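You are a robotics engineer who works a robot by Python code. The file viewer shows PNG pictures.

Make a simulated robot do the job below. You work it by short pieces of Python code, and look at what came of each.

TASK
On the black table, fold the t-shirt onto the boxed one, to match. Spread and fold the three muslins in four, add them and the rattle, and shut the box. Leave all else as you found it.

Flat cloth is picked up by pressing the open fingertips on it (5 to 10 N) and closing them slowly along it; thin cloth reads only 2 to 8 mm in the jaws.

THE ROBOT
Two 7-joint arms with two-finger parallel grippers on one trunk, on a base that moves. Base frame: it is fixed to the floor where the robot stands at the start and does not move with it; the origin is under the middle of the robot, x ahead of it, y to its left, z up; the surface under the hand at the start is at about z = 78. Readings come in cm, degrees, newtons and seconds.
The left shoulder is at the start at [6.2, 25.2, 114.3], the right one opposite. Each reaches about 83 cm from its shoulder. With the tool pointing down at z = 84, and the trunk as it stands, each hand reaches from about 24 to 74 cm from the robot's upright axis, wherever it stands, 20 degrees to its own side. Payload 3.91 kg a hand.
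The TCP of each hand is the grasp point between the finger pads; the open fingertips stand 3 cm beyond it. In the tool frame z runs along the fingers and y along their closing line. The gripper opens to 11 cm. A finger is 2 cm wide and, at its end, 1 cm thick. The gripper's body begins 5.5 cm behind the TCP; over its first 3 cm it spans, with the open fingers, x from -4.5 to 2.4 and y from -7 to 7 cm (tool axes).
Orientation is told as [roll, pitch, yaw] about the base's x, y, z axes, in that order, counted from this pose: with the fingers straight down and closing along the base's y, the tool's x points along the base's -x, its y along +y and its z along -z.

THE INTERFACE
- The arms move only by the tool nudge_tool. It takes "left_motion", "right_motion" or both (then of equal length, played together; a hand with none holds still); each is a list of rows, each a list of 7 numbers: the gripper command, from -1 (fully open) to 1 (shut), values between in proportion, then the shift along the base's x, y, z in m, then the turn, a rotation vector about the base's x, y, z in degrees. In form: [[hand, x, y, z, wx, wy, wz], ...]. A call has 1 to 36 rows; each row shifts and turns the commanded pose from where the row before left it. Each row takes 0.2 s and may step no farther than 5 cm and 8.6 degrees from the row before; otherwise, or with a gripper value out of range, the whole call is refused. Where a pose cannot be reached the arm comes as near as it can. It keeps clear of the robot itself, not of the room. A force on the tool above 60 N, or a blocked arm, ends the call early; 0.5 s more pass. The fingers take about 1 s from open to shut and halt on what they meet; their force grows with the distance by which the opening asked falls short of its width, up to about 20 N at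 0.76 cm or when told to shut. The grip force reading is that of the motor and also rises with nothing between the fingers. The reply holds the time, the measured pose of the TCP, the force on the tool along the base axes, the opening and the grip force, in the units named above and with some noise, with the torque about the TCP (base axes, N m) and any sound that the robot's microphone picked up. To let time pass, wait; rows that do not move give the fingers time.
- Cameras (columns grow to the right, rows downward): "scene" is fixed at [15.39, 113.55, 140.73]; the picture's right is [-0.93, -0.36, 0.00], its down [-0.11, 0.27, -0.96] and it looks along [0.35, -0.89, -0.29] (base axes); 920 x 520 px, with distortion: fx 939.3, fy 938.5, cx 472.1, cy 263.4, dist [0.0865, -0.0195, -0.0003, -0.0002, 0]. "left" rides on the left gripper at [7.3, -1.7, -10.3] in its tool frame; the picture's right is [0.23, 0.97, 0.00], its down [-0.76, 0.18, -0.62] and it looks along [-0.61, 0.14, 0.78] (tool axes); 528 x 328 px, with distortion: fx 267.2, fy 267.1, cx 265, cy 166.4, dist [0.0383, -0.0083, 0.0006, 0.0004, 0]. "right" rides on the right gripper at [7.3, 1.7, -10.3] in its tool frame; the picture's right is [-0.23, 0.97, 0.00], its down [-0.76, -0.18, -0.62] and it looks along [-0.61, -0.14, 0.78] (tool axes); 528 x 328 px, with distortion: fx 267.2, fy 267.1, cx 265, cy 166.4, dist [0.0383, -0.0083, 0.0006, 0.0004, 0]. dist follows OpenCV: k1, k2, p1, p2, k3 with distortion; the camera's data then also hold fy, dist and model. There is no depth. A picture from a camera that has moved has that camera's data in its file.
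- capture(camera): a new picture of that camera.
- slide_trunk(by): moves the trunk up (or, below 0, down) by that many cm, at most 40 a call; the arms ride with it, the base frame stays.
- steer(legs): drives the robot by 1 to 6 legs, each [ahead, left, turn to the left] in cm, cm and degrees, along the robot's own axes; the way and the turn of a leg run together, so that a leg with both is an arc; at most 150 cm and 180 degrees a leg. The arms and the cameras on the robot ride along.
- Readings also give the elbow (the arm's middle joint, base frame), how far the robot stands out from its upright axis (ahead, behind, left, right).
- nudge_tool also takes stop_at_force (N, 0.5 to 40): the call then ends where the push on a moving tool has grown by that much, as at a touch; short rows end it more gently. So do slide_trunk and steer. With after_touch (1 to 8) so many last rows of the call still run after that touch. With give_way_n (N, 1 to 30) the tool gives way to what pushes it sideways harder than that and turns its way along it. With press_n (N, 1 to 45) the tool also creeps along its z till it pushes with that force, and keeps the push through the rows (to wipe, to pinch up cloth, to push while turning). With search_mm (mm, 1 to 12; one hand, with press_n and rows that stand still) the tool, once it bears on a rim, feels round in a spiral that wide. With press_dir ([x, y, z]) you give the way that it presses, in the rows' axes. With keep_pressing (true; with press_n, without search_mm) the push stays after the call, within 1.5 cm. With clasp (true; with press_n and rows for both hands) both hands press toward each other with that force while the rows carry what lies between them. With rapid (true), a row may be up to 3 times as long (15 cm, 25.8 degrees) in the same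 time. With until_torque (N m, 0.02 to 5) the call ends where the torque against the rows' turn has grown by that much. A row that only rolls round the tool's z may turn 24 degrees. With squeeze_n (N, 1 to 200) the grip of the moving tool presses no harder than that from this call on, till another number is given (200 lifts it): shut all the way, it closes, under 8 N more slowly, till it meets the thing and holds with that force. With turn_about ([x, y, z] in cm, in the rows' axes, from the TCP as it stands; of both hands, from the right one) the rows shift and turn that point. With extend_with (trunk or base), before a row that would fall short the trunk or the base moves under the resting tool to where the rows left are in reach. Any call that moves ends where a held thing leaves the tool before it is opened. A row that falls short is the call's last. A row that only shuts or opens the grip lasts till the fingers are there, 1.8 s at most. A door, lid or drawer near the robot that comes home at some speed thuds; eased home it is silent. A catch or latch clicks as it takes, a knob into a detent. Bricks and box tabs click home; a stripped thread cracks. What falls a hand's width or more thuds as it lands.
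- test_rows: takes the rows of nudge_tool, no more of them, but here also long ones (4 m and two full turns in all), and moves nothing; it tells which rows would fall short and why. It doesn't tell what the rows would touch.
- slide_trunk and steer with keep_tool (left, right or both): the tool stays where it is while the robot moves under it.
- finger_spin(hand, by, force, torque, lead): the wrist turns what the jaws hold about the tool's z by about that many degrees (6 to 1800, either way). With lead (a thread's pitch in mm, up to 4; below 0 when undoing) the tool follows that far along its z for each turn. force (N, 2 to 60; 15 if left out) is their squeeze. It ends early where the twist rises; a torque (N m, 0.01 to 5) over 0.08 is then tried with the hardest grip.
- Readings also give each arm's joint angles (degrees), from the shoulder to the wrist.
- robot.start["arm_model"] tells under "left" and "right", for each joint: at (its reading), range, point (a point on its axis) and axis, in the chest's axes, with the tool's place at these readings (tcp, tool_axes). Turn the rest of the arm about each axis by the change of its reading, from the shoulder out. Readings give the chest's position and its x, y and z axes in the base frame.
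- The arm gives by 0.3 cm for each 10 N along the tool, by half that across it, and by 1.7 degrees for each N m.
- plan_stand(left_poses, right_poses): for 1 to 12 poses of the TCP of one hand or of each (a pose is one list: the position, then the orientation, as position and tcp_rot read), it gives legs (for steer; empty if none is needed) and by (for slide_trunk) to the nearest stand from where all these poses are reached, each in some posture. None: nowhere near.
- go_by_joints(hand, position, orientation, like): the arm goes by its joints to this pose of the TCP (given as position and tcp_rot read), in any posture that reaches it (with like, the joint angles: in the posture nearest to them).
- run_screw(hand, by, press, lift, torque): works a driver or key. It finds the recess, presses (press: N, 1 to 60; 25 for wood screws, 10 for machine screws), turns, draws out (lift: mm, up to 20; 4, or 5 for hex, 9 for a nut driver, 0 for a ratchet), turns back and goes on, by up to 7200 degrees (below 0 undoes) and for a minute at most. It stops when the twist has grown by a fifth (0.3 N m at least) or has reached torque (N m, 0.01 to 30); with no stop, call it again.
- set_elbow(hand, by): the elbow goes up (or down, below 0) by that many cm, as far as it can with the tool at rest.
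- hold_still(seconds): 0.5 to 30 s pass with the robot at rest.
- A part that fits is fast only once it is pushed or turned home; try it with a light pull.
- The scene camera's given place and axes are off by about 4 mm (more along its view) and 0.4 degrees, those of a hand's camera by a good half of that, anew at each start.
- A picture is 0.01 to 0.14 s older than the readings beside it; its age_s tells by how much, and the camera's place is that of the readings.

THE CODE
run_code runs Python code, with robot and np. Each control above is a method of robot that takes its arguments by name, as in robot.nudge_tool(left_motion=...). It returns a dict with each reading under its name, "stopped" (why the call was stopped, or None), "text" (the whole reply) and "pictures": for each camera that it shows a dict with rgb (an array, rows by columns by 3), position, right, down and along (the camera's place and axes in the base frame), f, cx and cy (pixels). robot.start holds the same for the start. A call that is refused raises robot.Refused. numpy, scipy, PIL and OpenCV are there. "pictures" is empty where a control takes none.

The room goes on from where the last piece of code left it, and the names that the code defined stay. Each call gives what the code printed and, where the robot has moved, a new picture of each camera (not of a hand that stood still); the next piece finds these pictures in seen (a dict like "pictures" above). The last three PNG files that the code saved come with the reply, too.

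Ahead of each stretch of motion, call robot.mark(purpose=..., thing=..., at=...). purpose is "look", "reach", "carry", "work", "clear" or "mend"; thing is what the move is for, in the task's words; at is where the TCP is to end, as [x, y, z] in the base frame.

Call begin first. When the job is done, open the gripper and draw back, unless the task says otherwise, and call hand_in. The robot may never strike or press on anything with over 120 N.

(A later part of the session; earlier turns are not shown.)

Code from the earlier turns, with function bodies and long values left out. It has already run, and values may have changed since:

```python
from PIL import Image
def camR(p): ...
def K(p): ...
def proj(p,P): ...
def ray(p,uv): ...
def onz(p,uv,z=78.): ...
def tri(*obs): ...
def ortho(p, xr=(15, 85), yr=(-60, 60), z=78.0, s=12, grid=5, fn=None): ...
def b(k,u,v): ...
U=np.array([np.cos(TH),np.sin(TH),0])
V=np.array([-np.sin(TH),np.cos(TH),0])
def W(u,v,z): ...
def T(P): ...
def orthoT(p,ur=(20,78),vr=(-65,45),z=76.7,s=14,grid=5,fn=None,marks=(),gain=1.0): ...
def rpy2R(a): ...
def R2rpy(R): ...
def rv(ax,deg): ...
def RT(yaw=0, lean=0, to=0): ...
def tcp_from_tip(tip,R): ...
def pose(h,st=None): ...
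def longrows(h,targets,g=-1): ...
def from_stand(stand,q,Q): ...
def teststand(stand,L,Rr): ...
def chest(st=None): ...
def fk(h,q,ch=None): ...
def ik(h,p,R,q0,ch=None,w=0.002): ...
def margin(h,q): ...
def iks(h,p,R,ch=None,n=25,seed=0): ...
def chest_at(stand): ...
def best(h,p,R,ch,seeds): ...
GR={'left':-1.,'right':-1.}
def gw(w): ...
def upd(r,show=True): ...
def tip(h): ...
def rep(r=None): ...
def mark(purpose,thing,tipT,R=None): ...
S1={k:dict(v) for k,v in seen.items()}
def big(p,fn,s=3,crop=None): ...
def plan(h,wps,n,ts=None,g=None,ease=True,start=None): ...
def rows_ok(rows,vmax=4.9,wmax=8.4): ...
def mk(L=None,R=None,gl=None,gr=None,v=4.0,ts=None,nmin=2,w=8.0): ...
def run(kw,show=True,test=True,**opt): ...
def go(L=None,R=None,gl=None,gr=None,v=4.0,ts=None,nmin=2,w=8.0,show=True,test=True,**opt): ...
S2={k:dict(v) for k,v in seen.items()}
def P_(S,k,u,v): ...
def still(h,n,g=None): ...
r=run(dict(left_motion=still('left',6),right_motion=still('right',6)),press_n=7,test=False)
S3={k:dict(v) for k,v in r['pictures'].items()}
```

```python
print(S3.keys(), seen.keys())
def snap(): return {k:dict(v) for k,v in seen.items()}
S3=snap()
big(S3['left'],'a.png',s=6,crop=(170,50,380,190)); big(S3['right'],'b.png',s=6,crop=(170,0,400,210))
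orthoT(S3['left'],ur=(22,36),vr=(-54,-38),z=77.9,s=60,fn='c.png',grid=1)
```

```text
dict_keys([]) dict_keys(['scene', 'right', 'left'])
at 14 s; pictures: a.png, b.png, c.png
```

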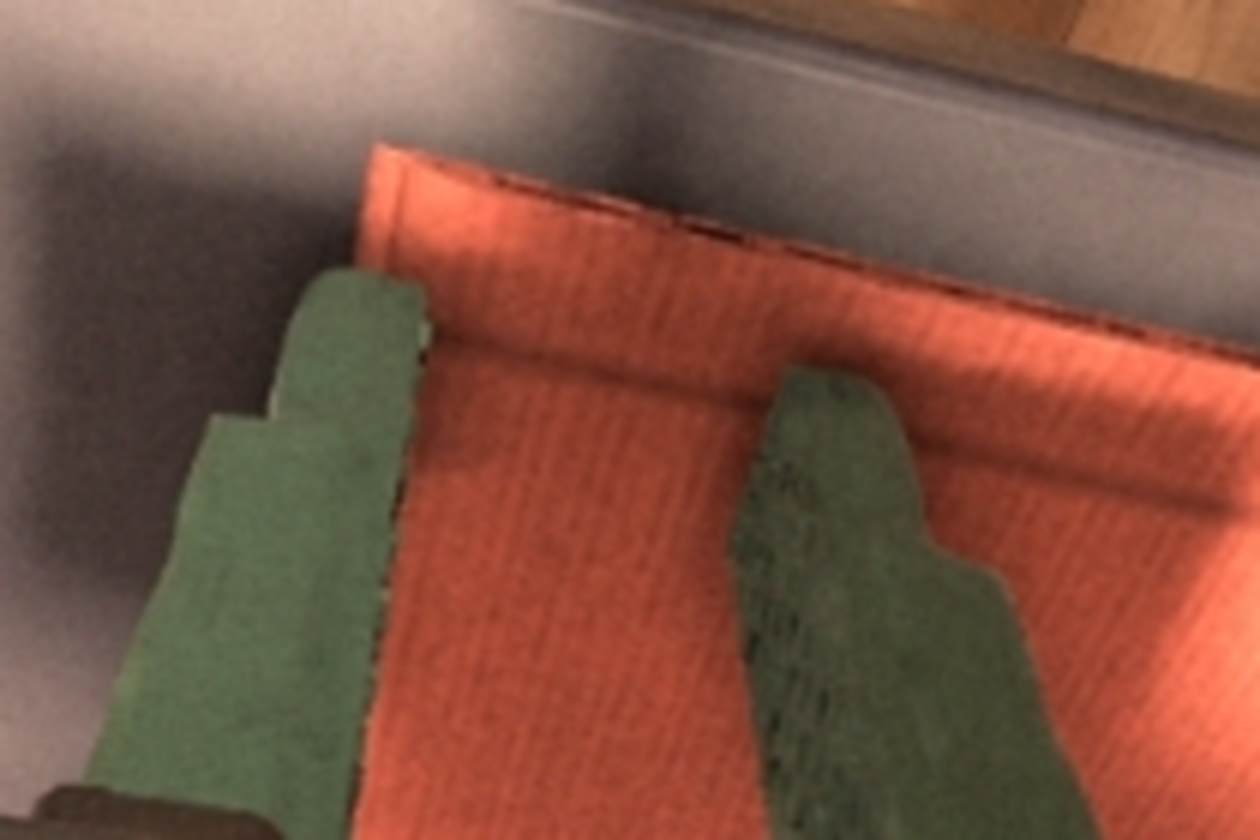

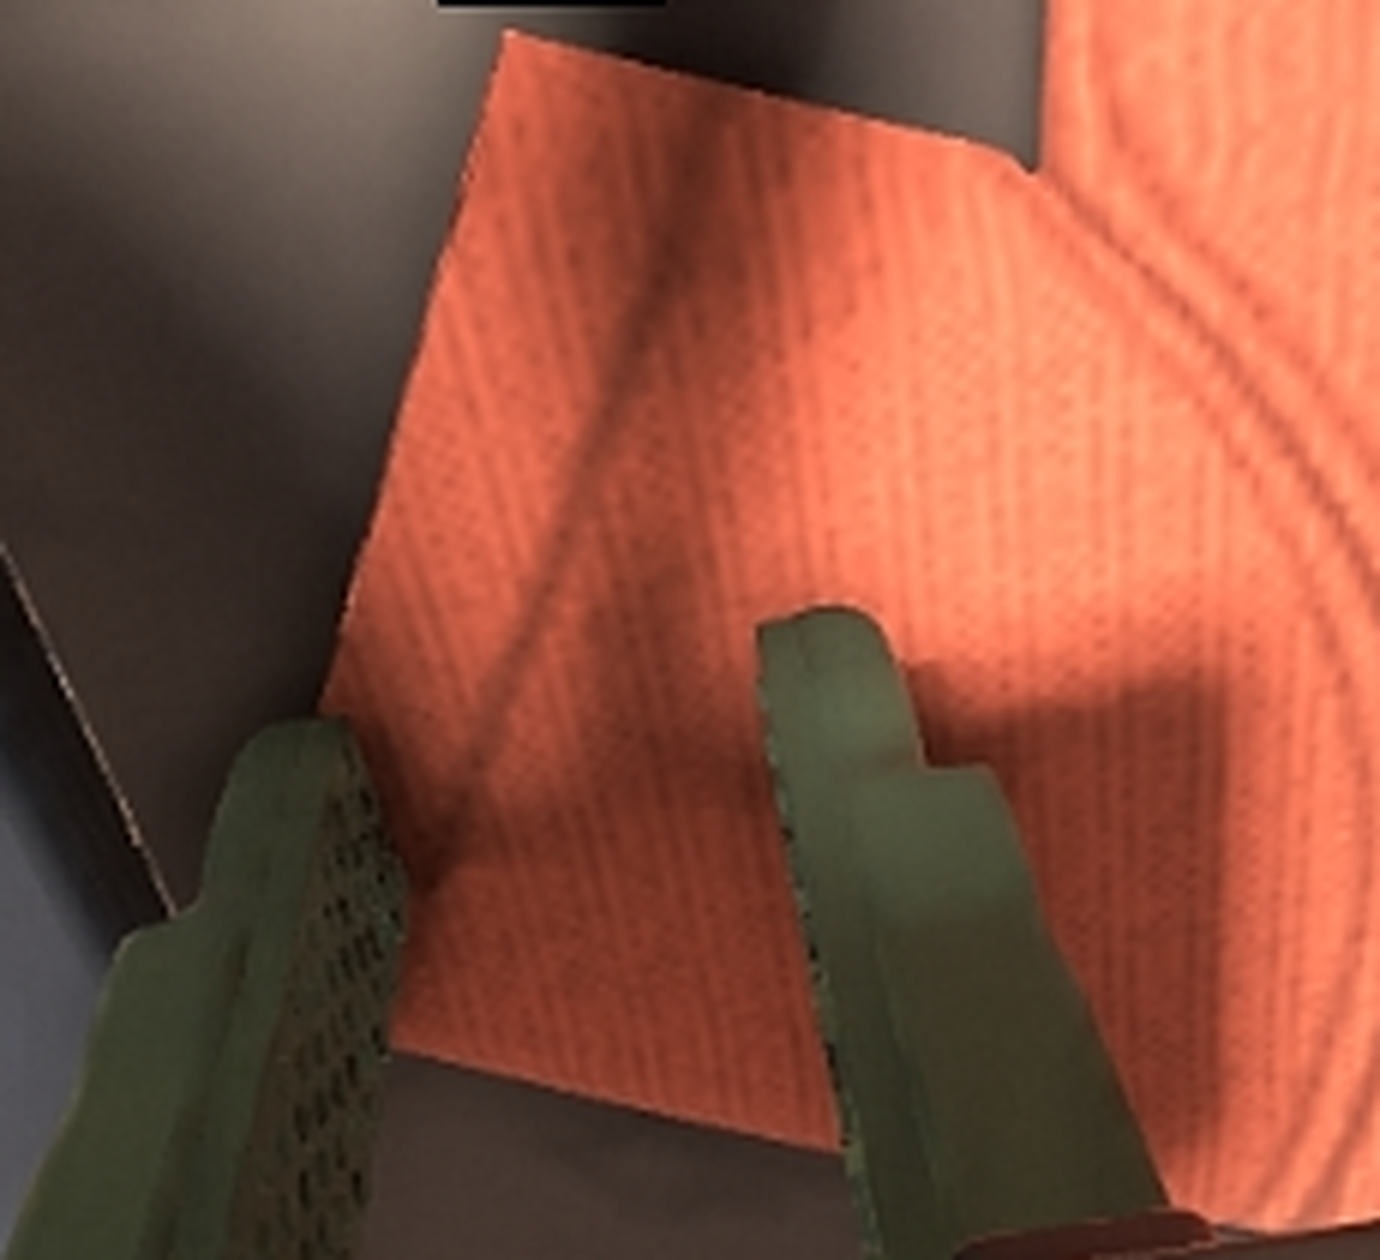

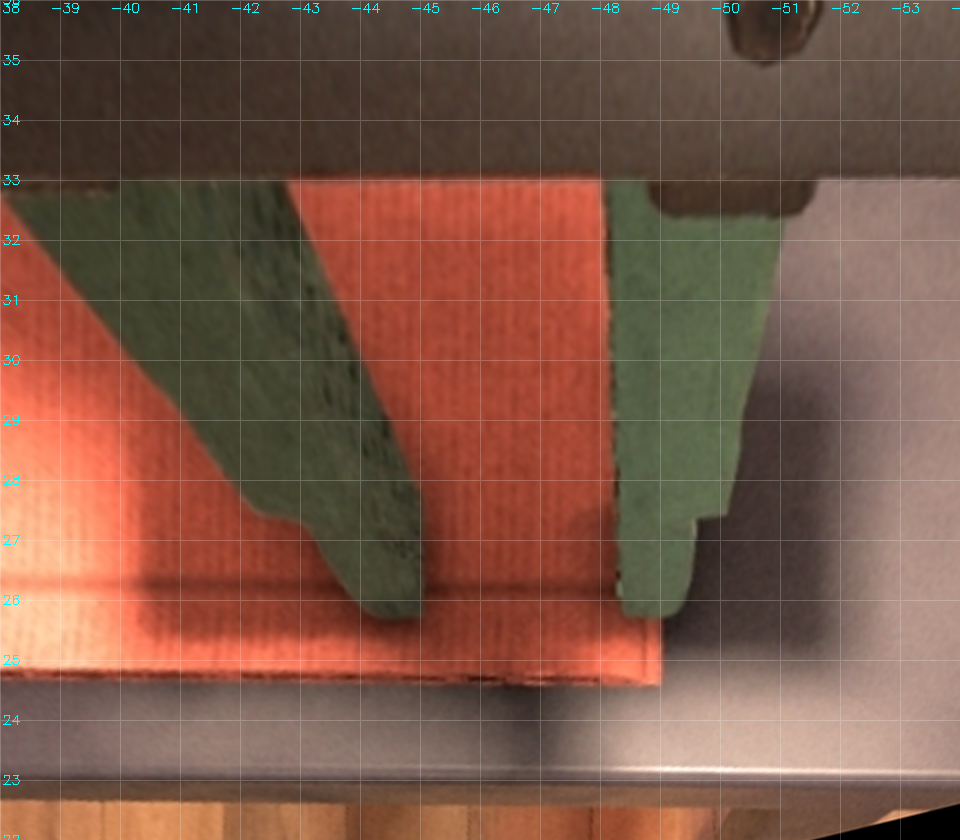

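```python
def pinchrows(h,w,dirT,n=7,pre=3,post=2,frac=0.5,wend=0.4):
    d=(dirT[0]*U+dirT[1]*V); d=d/np.linalg.norm(d)*frac*(w-wend)/n/100
    rows=[[gw(w),0,0,0,0,0,0] for _ in range(pre)]
    for i in range(1,n+1): rows.append([gw(w*(1-i/n)),float(d[0]),float(d[1]),0,0,0,0])
    return rows+[[1.,0,0,0,0,0,0] for _ in range(post)]
mark('work','t-shirt',(27,-45.4,78))
r=run(dict(left_motion=pinchrows('left',3.2,(0,1)),right_motion=pinchrows('right',3.5,(0,1))),press_n=7,test=False)
```

```text
> left joints allow a turn about the tool's z of: [290.0, -50.0]
  > right joints allow a turn about the tool's z of: [310.0, -30.0]
 t=16.9 left: tip [ 26.94 -45.54  77.84] rot [-0.2, 0.0, 10.0] F [-0.2, -2.0, 6.0] open 0.51 gf 5.1 q [104, -9, -104, 92, 77, -78, 122] el [ 40. -18. 107.]
 t=16.9 right: tip [ 49.34 -52.16  78.42] rot [-0.3, -0.4, 9.9] F [-0.9, -1.8, 8.4] open 0.46 gf 4.5 q [110, 23, -105, 79, -93, 72, -140] el [ 25. -69. 110.]
at 17 s; pictures: scene, right, left
```

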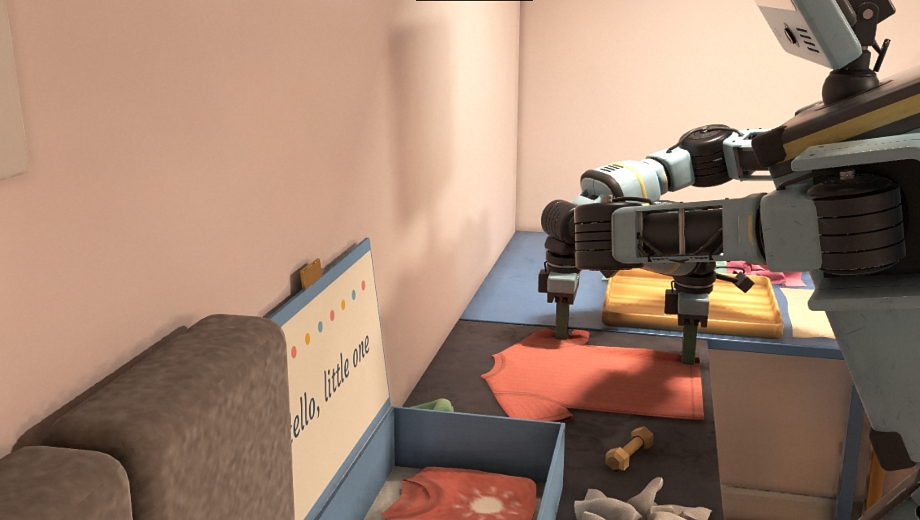

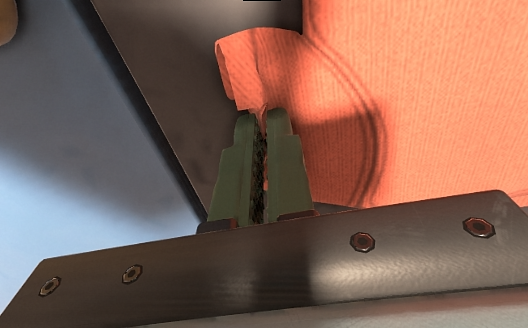

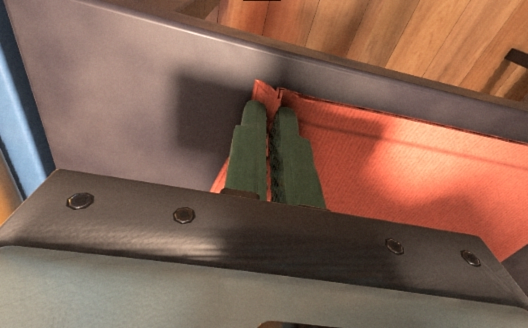

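```python
def arc(u0,u1,vf,r,sg,z0,zend,lean,k=0.9,n=6,yaw=0,extra=0.3):
    # sg=+1: moving toward +v
    out=[]
    for i in range(1,n+1):
        th=np.pi*i/n; f=i/n
        out.append(((u0+(u1-u0)*f,vf-sg*r*np.cos(th),z0+(k*r+extra)*np.sin(th)+zend*f*f),RT(yaw,lean*f,-90*sg)))
    return out
L=arc(27,27,-43.35,2.1,1,77.85,1.3,25,k=1.0,extra=0.3); Rr=arc(49.3,49.3,-43.3,8.8,1,78.4,1.3,15,k=0.85)
mark('work','t-shirt',L[-1][0],L[-1][1])
r=go(L=L,R=Rr,ts=np.arange(1,7)/6,nmin=16)
```

```text
> left joints allow a turn about the tool's z of: [140.0, -100.0]
  > right joints allow a turn about the tool's z of: [290.0, -50.0]
 t=20.8 left: tip [ 27.03 -41.11  78.82] rot [-24.8, 0.0, 9.9] F [-0.3, 0.0, 0.7] open 0.46 gf 4.7 q [100, 12, -106, 120, 49, -63, 134] el [ 44.  -7. 104.]
 t=20.8 right: tip [ 49.24 -34.4   79.34] rot [-14.7, 0.1, 10.2] F [-0.2, -0.1, 0.4] open 0.42 gf 3.2 q [111, -8, -108, 66, -96, 84, -121] el [ 31. -52. 110.]
at 21 s; pictures: scene, right, left
```

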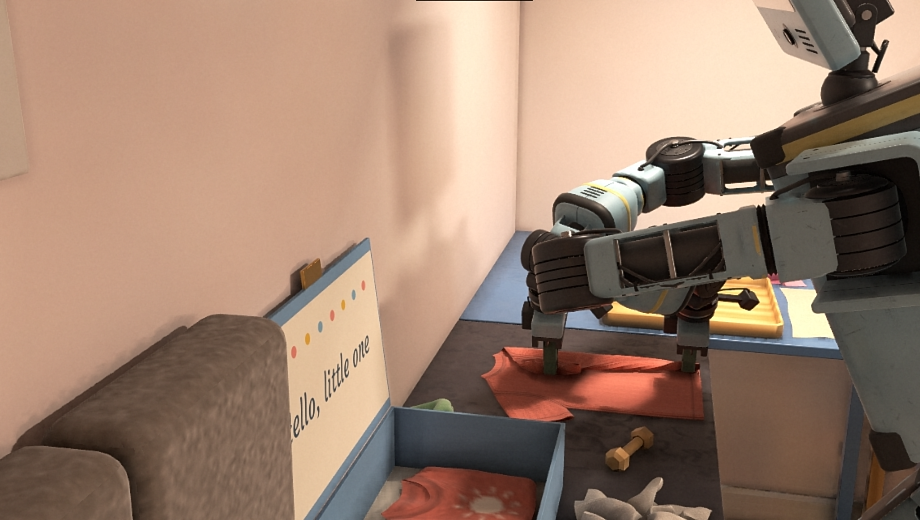

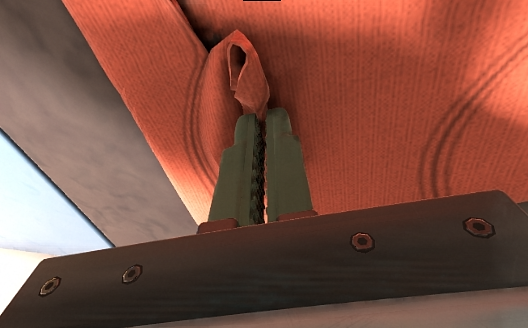

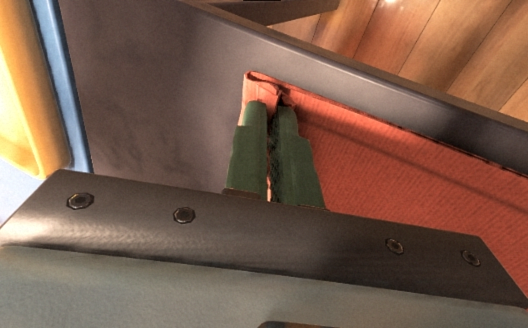

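```python
S4=snap()
big(S4['scene'],'a.png',s=6,crop=(465,320,725,435))
a=orthoT(S4['left'],ur=(22,36),vr=(-48,-28),z=78.3,s=40,grid=1)
b_=orthoT(S4['right'],ur=(42,56),vr=(-48,-24),z=79,s=40,grid=1)
Image.fromarray(np.hstack([a,b_])).save('b.png')
big(S4['left'],'c.png',s=8,crop=(210,50,350,150))
```

```text
at 21 s; pictures: a.png, b.png, c.png
```

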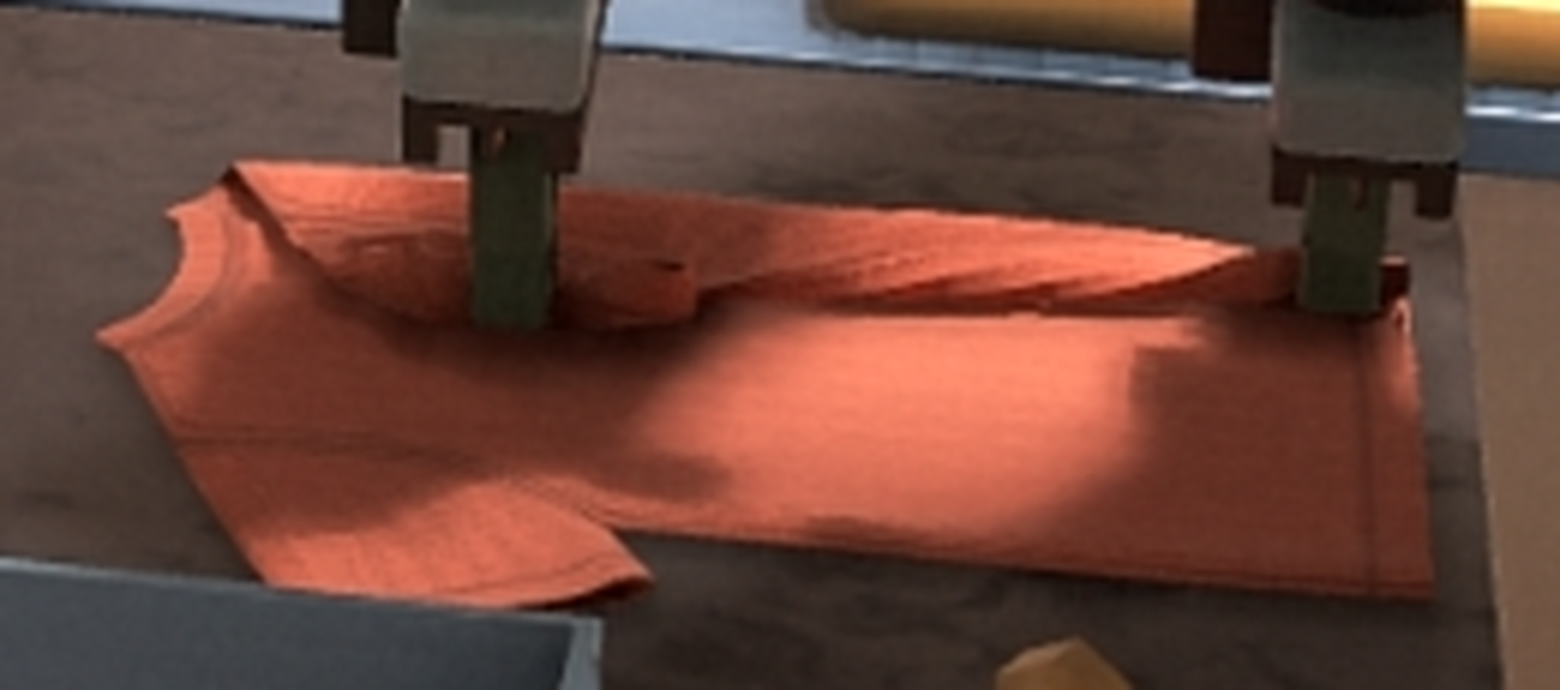

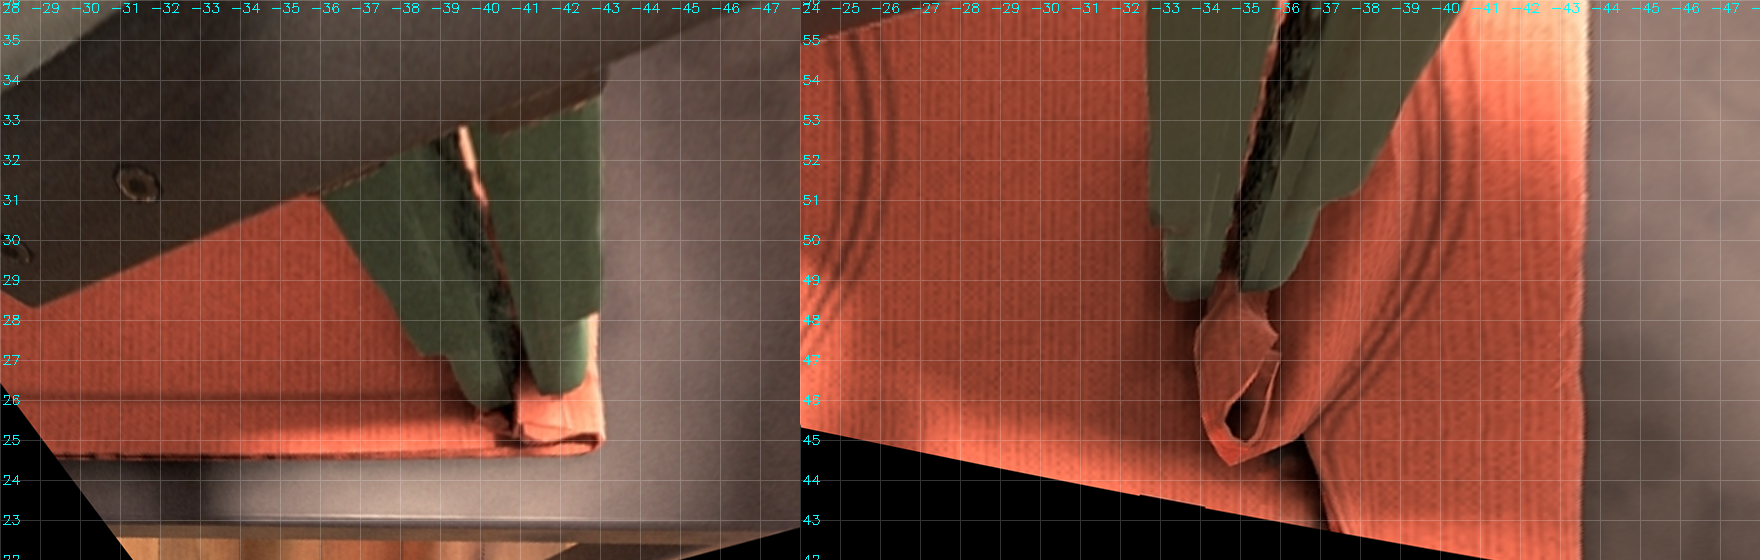

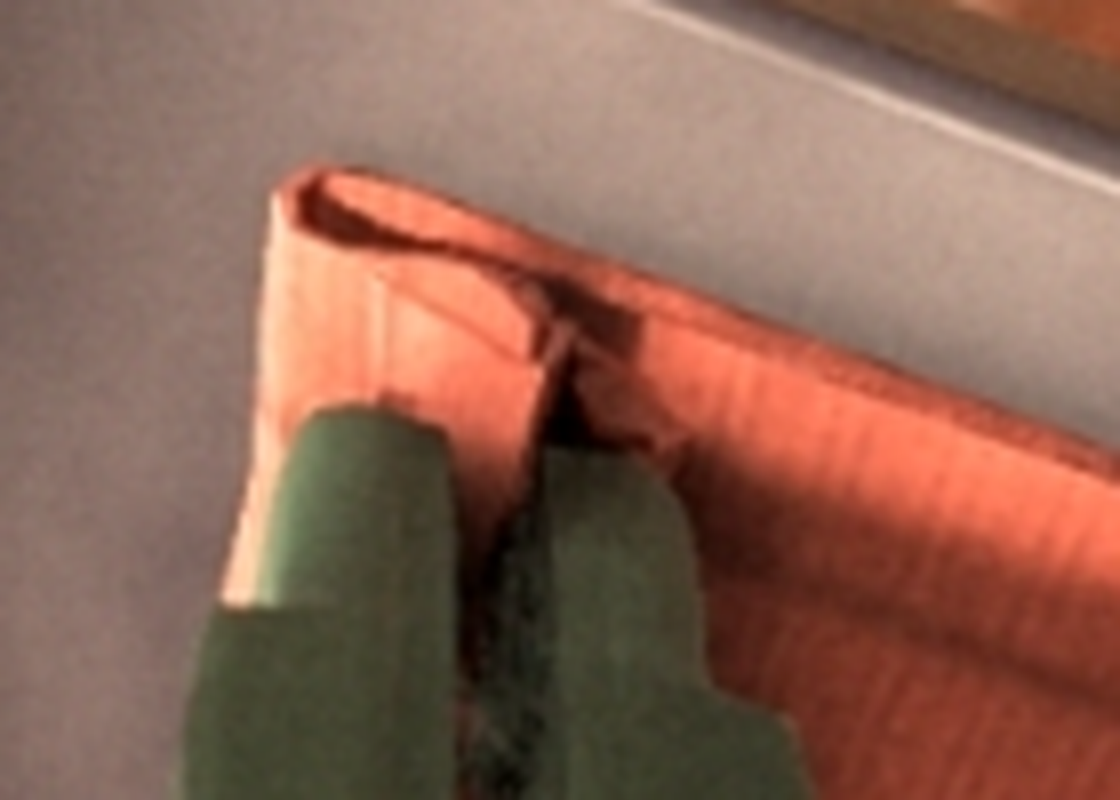

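```python
mark('clear','t-shirt',(27,-33,88))
L=[((27,-41.0,79.0),RT(0,20,-90)),((27,-39.8,79.05),RT(0,4,-90)),((27,-36.2,79.0),RT()),((27,-34.5,81),RT()),((27,-31,89),RT())]
Rr=[((49.2,-33.6,79.6),RT(0,12,-90)),((49.2,-32.3,79.65),RT(0,3,-90)),((49,-28.3,79.6),RT()),((48.5,-27.5,81.5),RT()),((48,-33,90),RT())]
gg=[(0,0),(0.2,0),(0.42,3.2),(1,3.2)]
r=go(L=L,R=Rr,ts=[0.15,0.38,0.66,0.8,1],nmin=15,gl=gg,gr=gg)
```

```text
> left joints allow a turn about the tool's z of: [300.0, -40.0]
  > right joints allow a turn about the tool's z of: [290.0, -50.0]
 t=24.2 left: tip [ 26.97 -30.91  89.07] rot [0.1, -0.1, 10.1] F [-0.2, -0.2, 0.0] open 3.25 gf 0.0 q [116, 13, -97, 129, 86, -85, 133] el [ 46.  -7. 114.]
 t=24.2 right: tip [ 48.02 -32.98  89.97] rot [-0.1, 0.0, 9.8] F [-0.1, 0.0, -0.2] open 3.23 gf 0.1 q [118, 3, -97, 80, -86, 83, -120] el [ 30. -58. 115.]
at 24 s; pictures: scene, right, left
```

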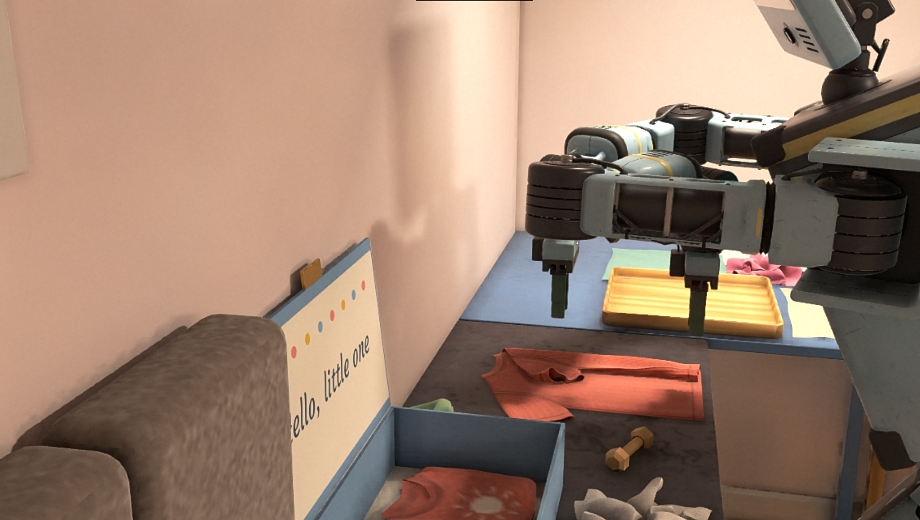

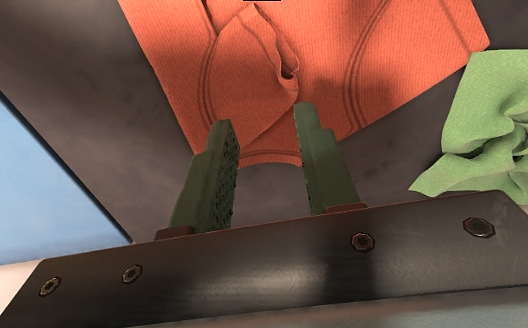

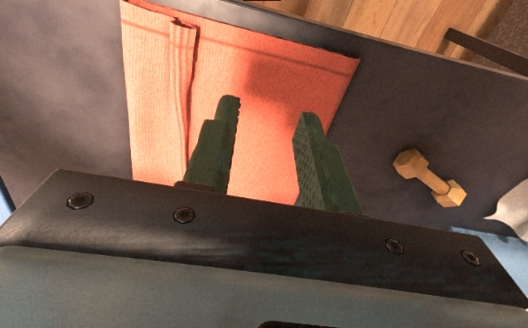

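```python
S5=snap()
big(S5['scene'],'a.png',s=6,crop=(465,320,725,435))
orthoT(S5['left'],ur=(22,46),vr=(-48,-14),z=77.9,s=36,grid=2,fn='b.png')
orthoT(S5['right'],ur=(42,68),vr=(-48,-8),z=78.5,s=34,grid=2,fn='c.png')
```

```text
at 24 s; pictures: a.png, b.png, c.png
```

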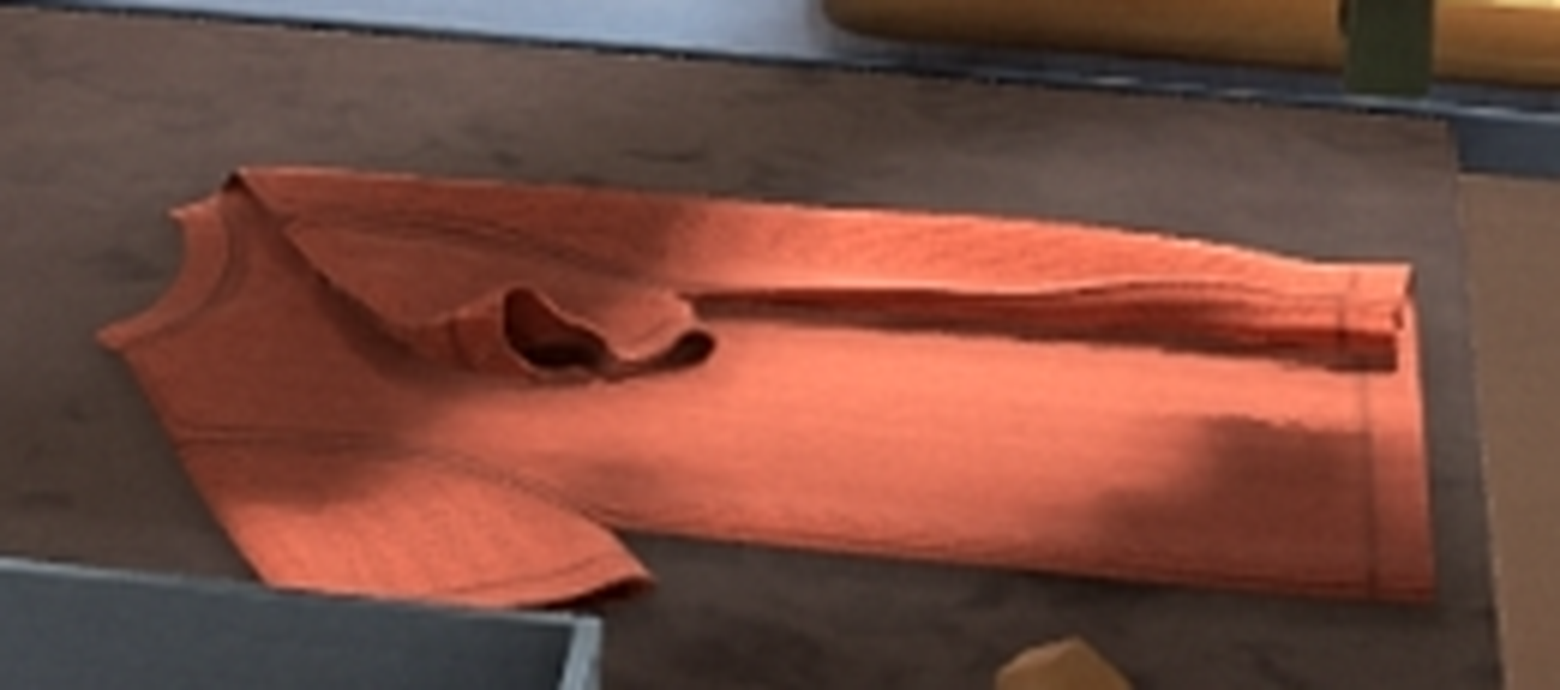

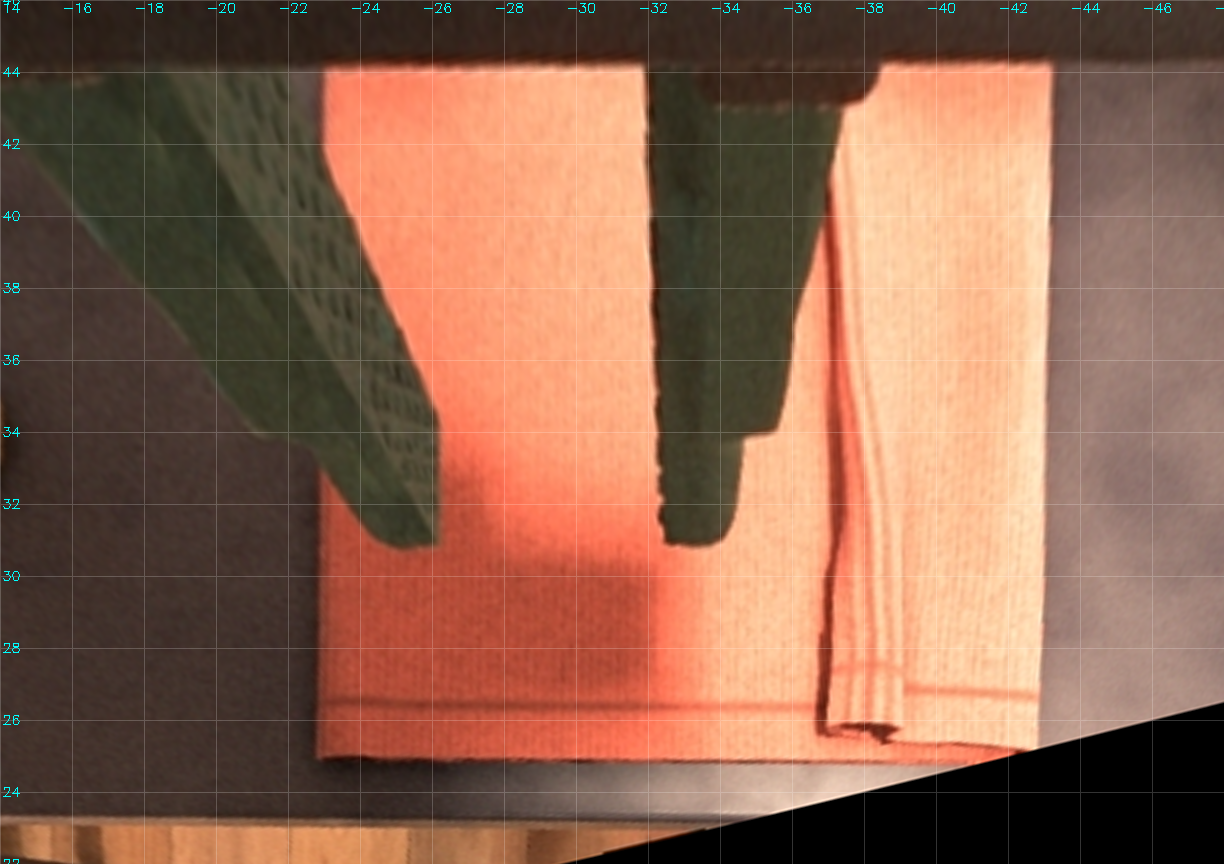

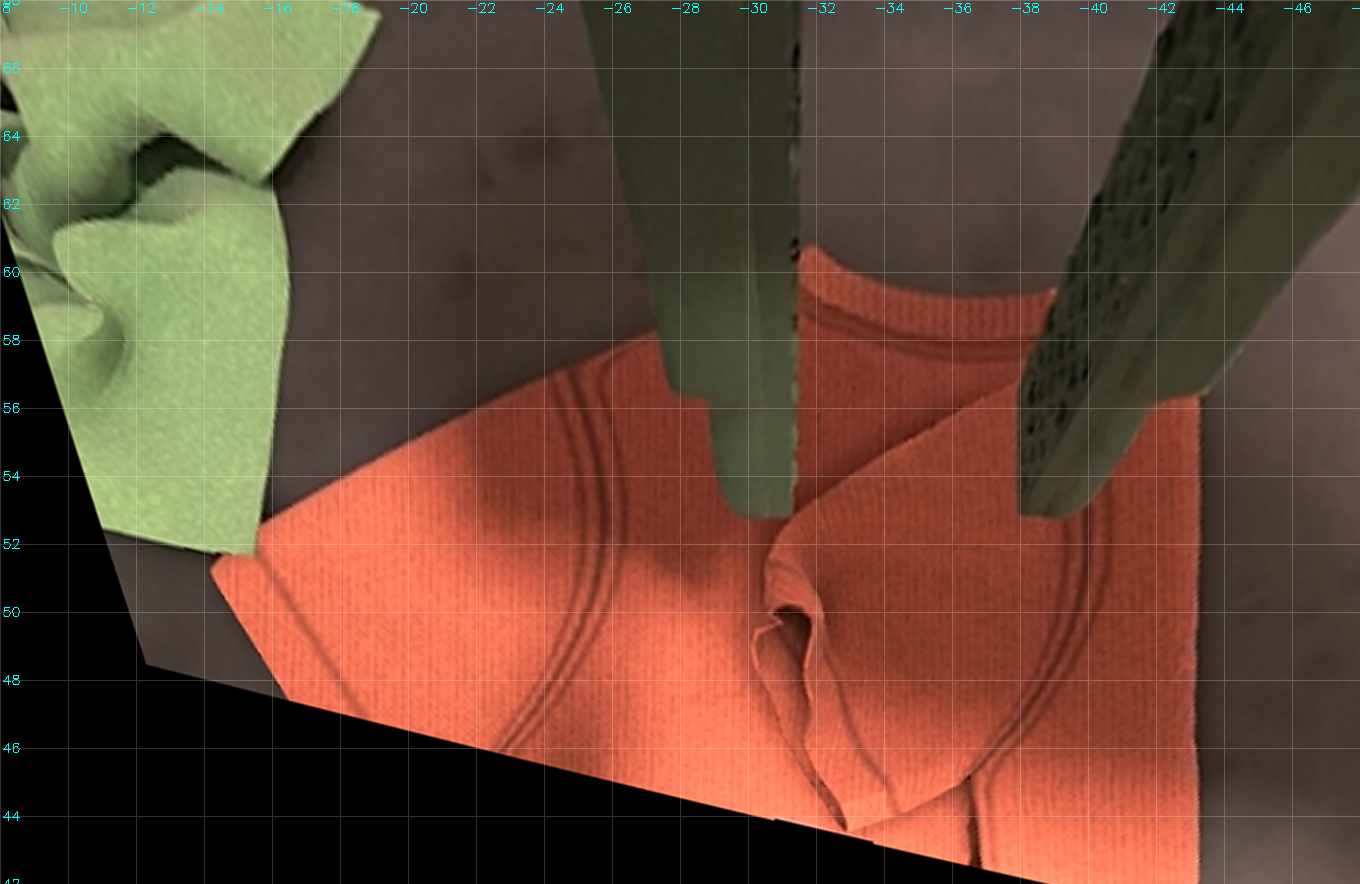

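```python
mark('reach','t-shirt',(48.8,-18.5,78))
L=[((30,-14,90),RT()),((41,-11,90),RT()),((48,-17.5,86),RT())]
Rr=[((46,-38,90.5),RT()),((34,-36,90),RT()),((27,-26,86),RT())]
r=go(L=L,R=Rr,ts=[0.35,0.66,1],gl=3.3,gr=3.0,v=4.0)
```

```text
NOT RUN: left hand would fall short: row 4, 5, 6, 7 (row 4: joint 4 at its end (1 is at the shoulder); short by 1.0 cm and 0.0 degrees; another posture of the arm reaches the last pose; with extend_with the robot looks for a place from which the rows are in reach)
Traceback (most recent call last):
  File "code21", line 5, in <module>
    r=go(L=L,R=Rr,ts=[0.35,0.66,1],gl=3.3,gr=3.0,v=4.0)
  File "code11", line 44, in go
    return run(mk(L,R,gl,gr,v,ts,nmin,w),show,test,**opt)
  File "code11", line 38, in run
    print('NOT RUN:',t['text']); raise RuntimeError('short')
                                 ^^^^^^^^^^^^^^^^^^^^^^^^^^^
RuntimeError: short
at 24 s; pictures: scene
```

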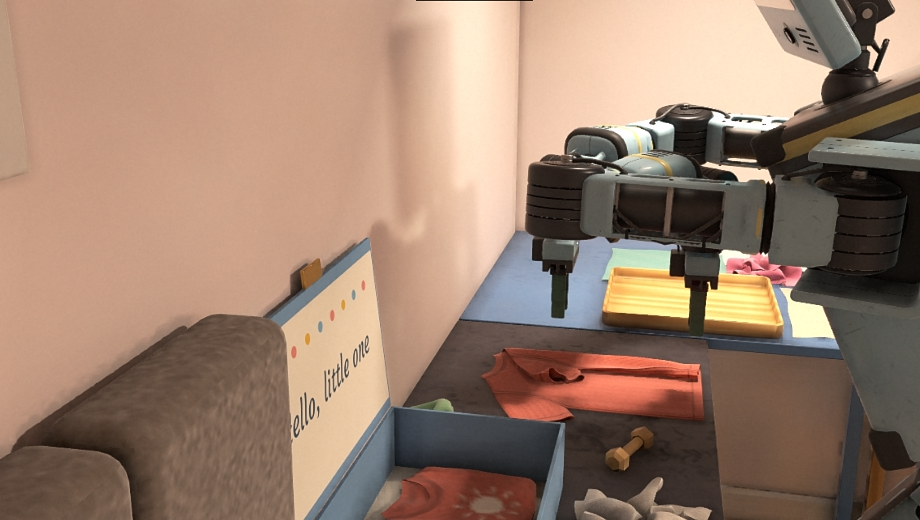

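```python
L=[((33.5,-19.5,89),RT()),((43,-14.5,88.5),RT()),((48,-17.5,86),RT())]
Rr=[((45,-42,90),RT()),((33,-37,89.5),RT()),((27,-26,86),RT())]
r=go(L=L,R=Rr,ts=[0.33,0.66,1],gl=3.3,gr=3.0,v=4.0)
```

```text
> left joints allow a turn about the tool's z of: [250.0, -80.0]
  > right joints allow a turn about the tool's z of: [260.0, -90.0]
 t=27.7 left: tip [ 48.   -17.59  85.93] rot [-0.2, 0.0, 9.9] F [-0.4, 0.0, 0.0] open 3.25 gf 0.1 q [116, 46, -101, 115, 85, -80, 86] el [ 43.  12. 114.]
 t=27.7 right: tip [ 27.01 -26.08  86.03] rot [0.2, 0.2, 10.3] F [0.0, -0.1, 0.0] open 2.92 gf 0.1 q [116, 0, -101, 118, -96, 80, -78] el [ 31. -56. 114.]
at 28 s; pictures: scene, right, left
```

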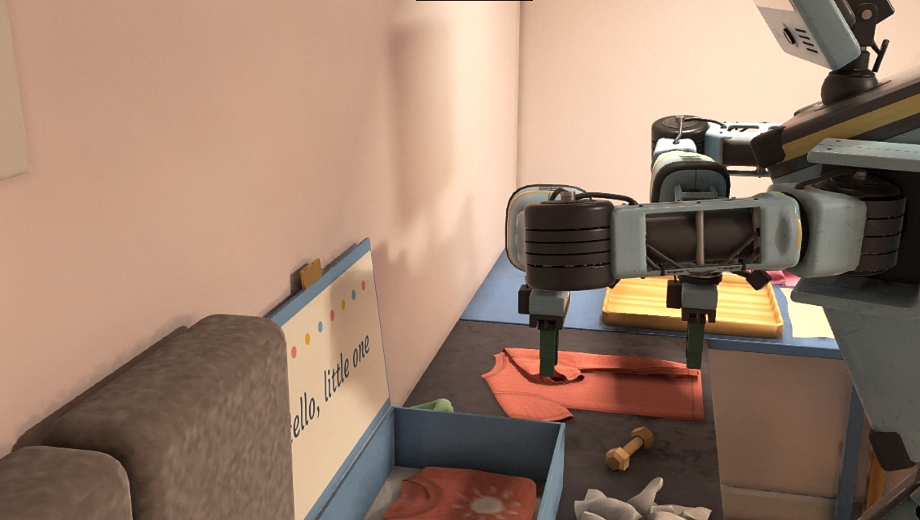

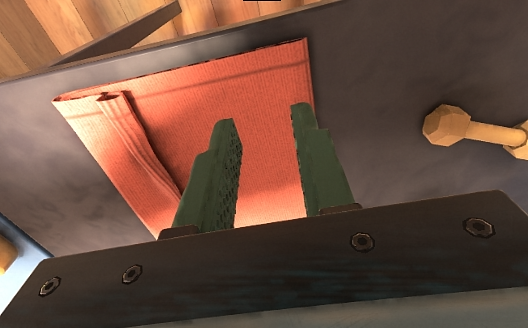

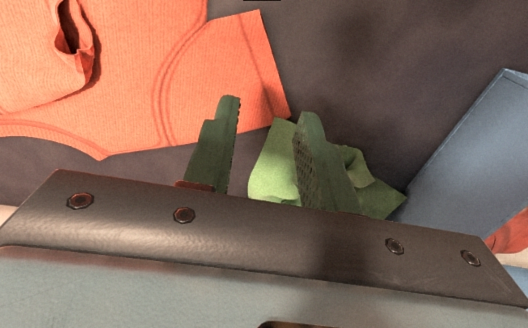

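```python
S6=snap()
orthoT(S6['right'],ur=(22,42),vr=(-46,-2),z=78.2,s=32,grid=2,fn='b.png')
orthoT(S6['left'],ur=(42,64),vr=(-40,-4),z=78.1,s=36,grid=2,fn='c.png')
```

```text
at 28 s; pictures: b.png, c.png
```

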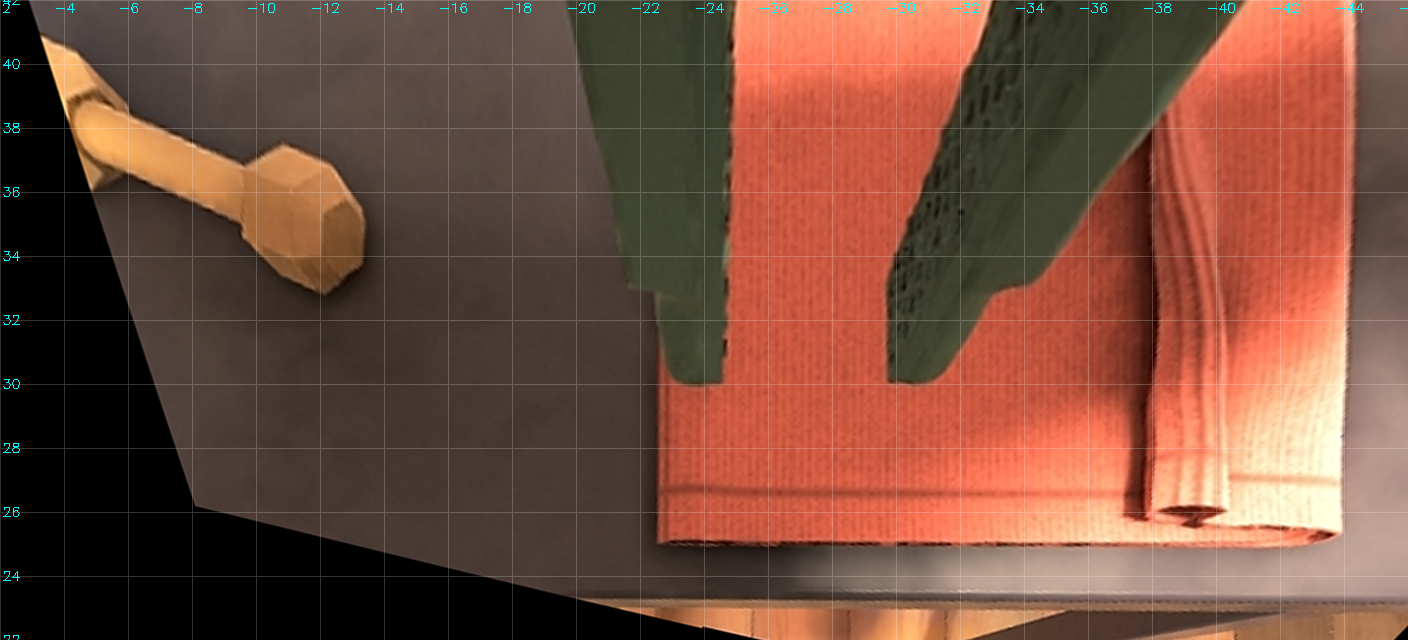

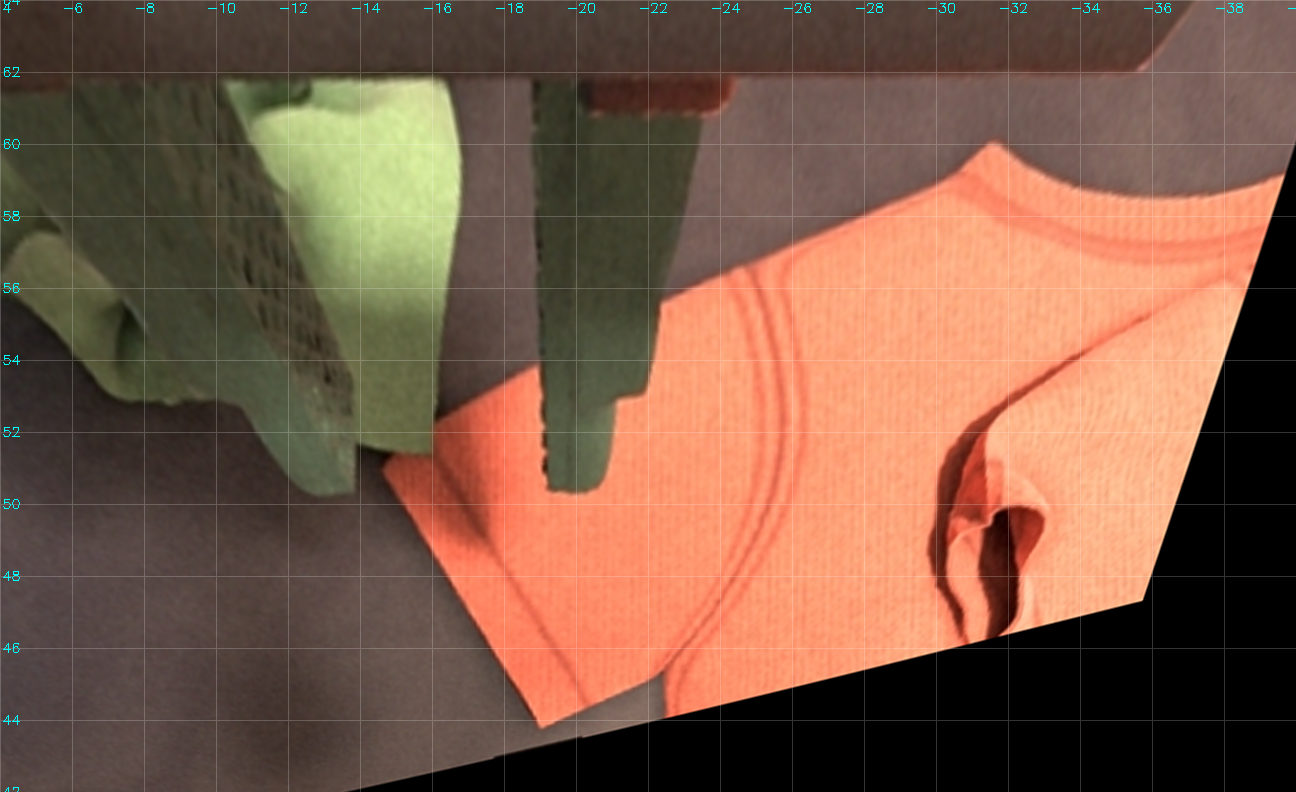

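```python
r=go(L=[((48.8,-18.55,81),RT()),((48.8,-18.55,78.7),RT())],R=[((27,-24.7,81),RT()),((27,-24.7,78.7),RT())],v=2.5,show=False)
mark('work','t-shirt',(48.8,-20,78))
r=run(dict(left_motion=pinchrows('left',3.3,(0,-1),pre=6),right_motion=pinchrows('right',3.0,(0,-1),pre=6)),press_n=8,test=False)
```

```text
> left joints allow a turn about the tool's z of: [260.0, -90.0]
  > right joints allow a turn about the tool's z of: [270.0, -90.0]
 t=32.8 left: tip [ 48.9  -19.91  77.75] rot [0.4, -0.4, 10.3] F [-1.2, 2.3, 8.9] open 0.42 gf 6.4 q [107, 40, -104, 106, 77, -74, 87] el [ 44.   9. 109.]
 t=32.8 right: tip [ 26.98 -25.83  78.32] rot [0.0, -0.1, 10.0] F [0.2, 0.1, 9.6] open 0.41 gf 19.8 q [109, -2, -110, 114, -105, 75, -78] el [ 30. -55. 109.]
at 33 s; pictures: scene, right, left
```

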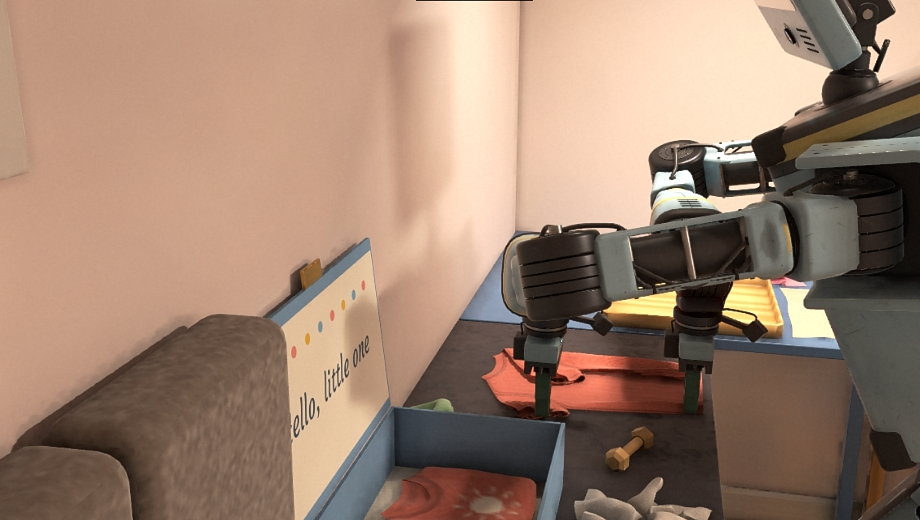

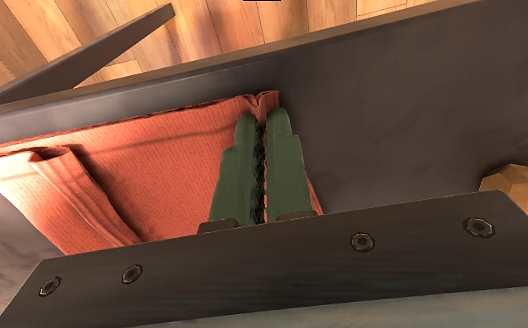

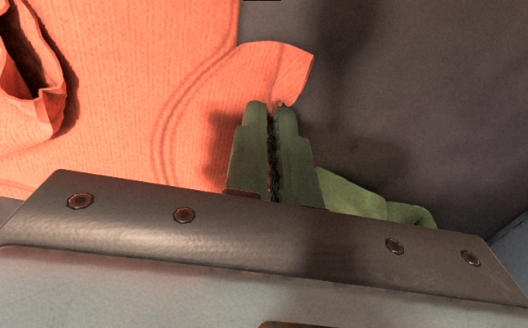

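```python
L=arc(48.9,48.9,-28.95,8.9,-1,77.8,1.9,10,k=0.85); Rr=arc(27,27,-28.4,2.3,-1,78.35,1.3,25,k=1.0)
mark('work','t-shirt',L[-1][0],L[-1][1])
r=go(L=L,R=Rr,ts=np.arange(1,7)/6,nmin=16)
```

```text
> left joints allow a turn about the tool's z of: [250.0, -90.0]
  > right joints allow a turn about the tool's z of: [310.0, -150.0]
 t=36.6 left: tip [ 48.83 -37.9   79.31] rot [9.5, 0.4, 9.6] F [-0.3, -0.1, 0.3] open 0.37 gf 5.2 q [107, 3, -101, 70, 85, -86, 85] el [ 44. -12. 109.]
 t=36.6 right: tip [ 26.98 -30.82  79.31] rot [24.8, 0.2, 10.0] F [0.3, 0.0, 0.5] open 0.37 gf 20.0 q [104, 26, -108, 127, -112, 54, -92] el [ 23. -70. 107.]
at 37 s; pictures: scene, right, left
```

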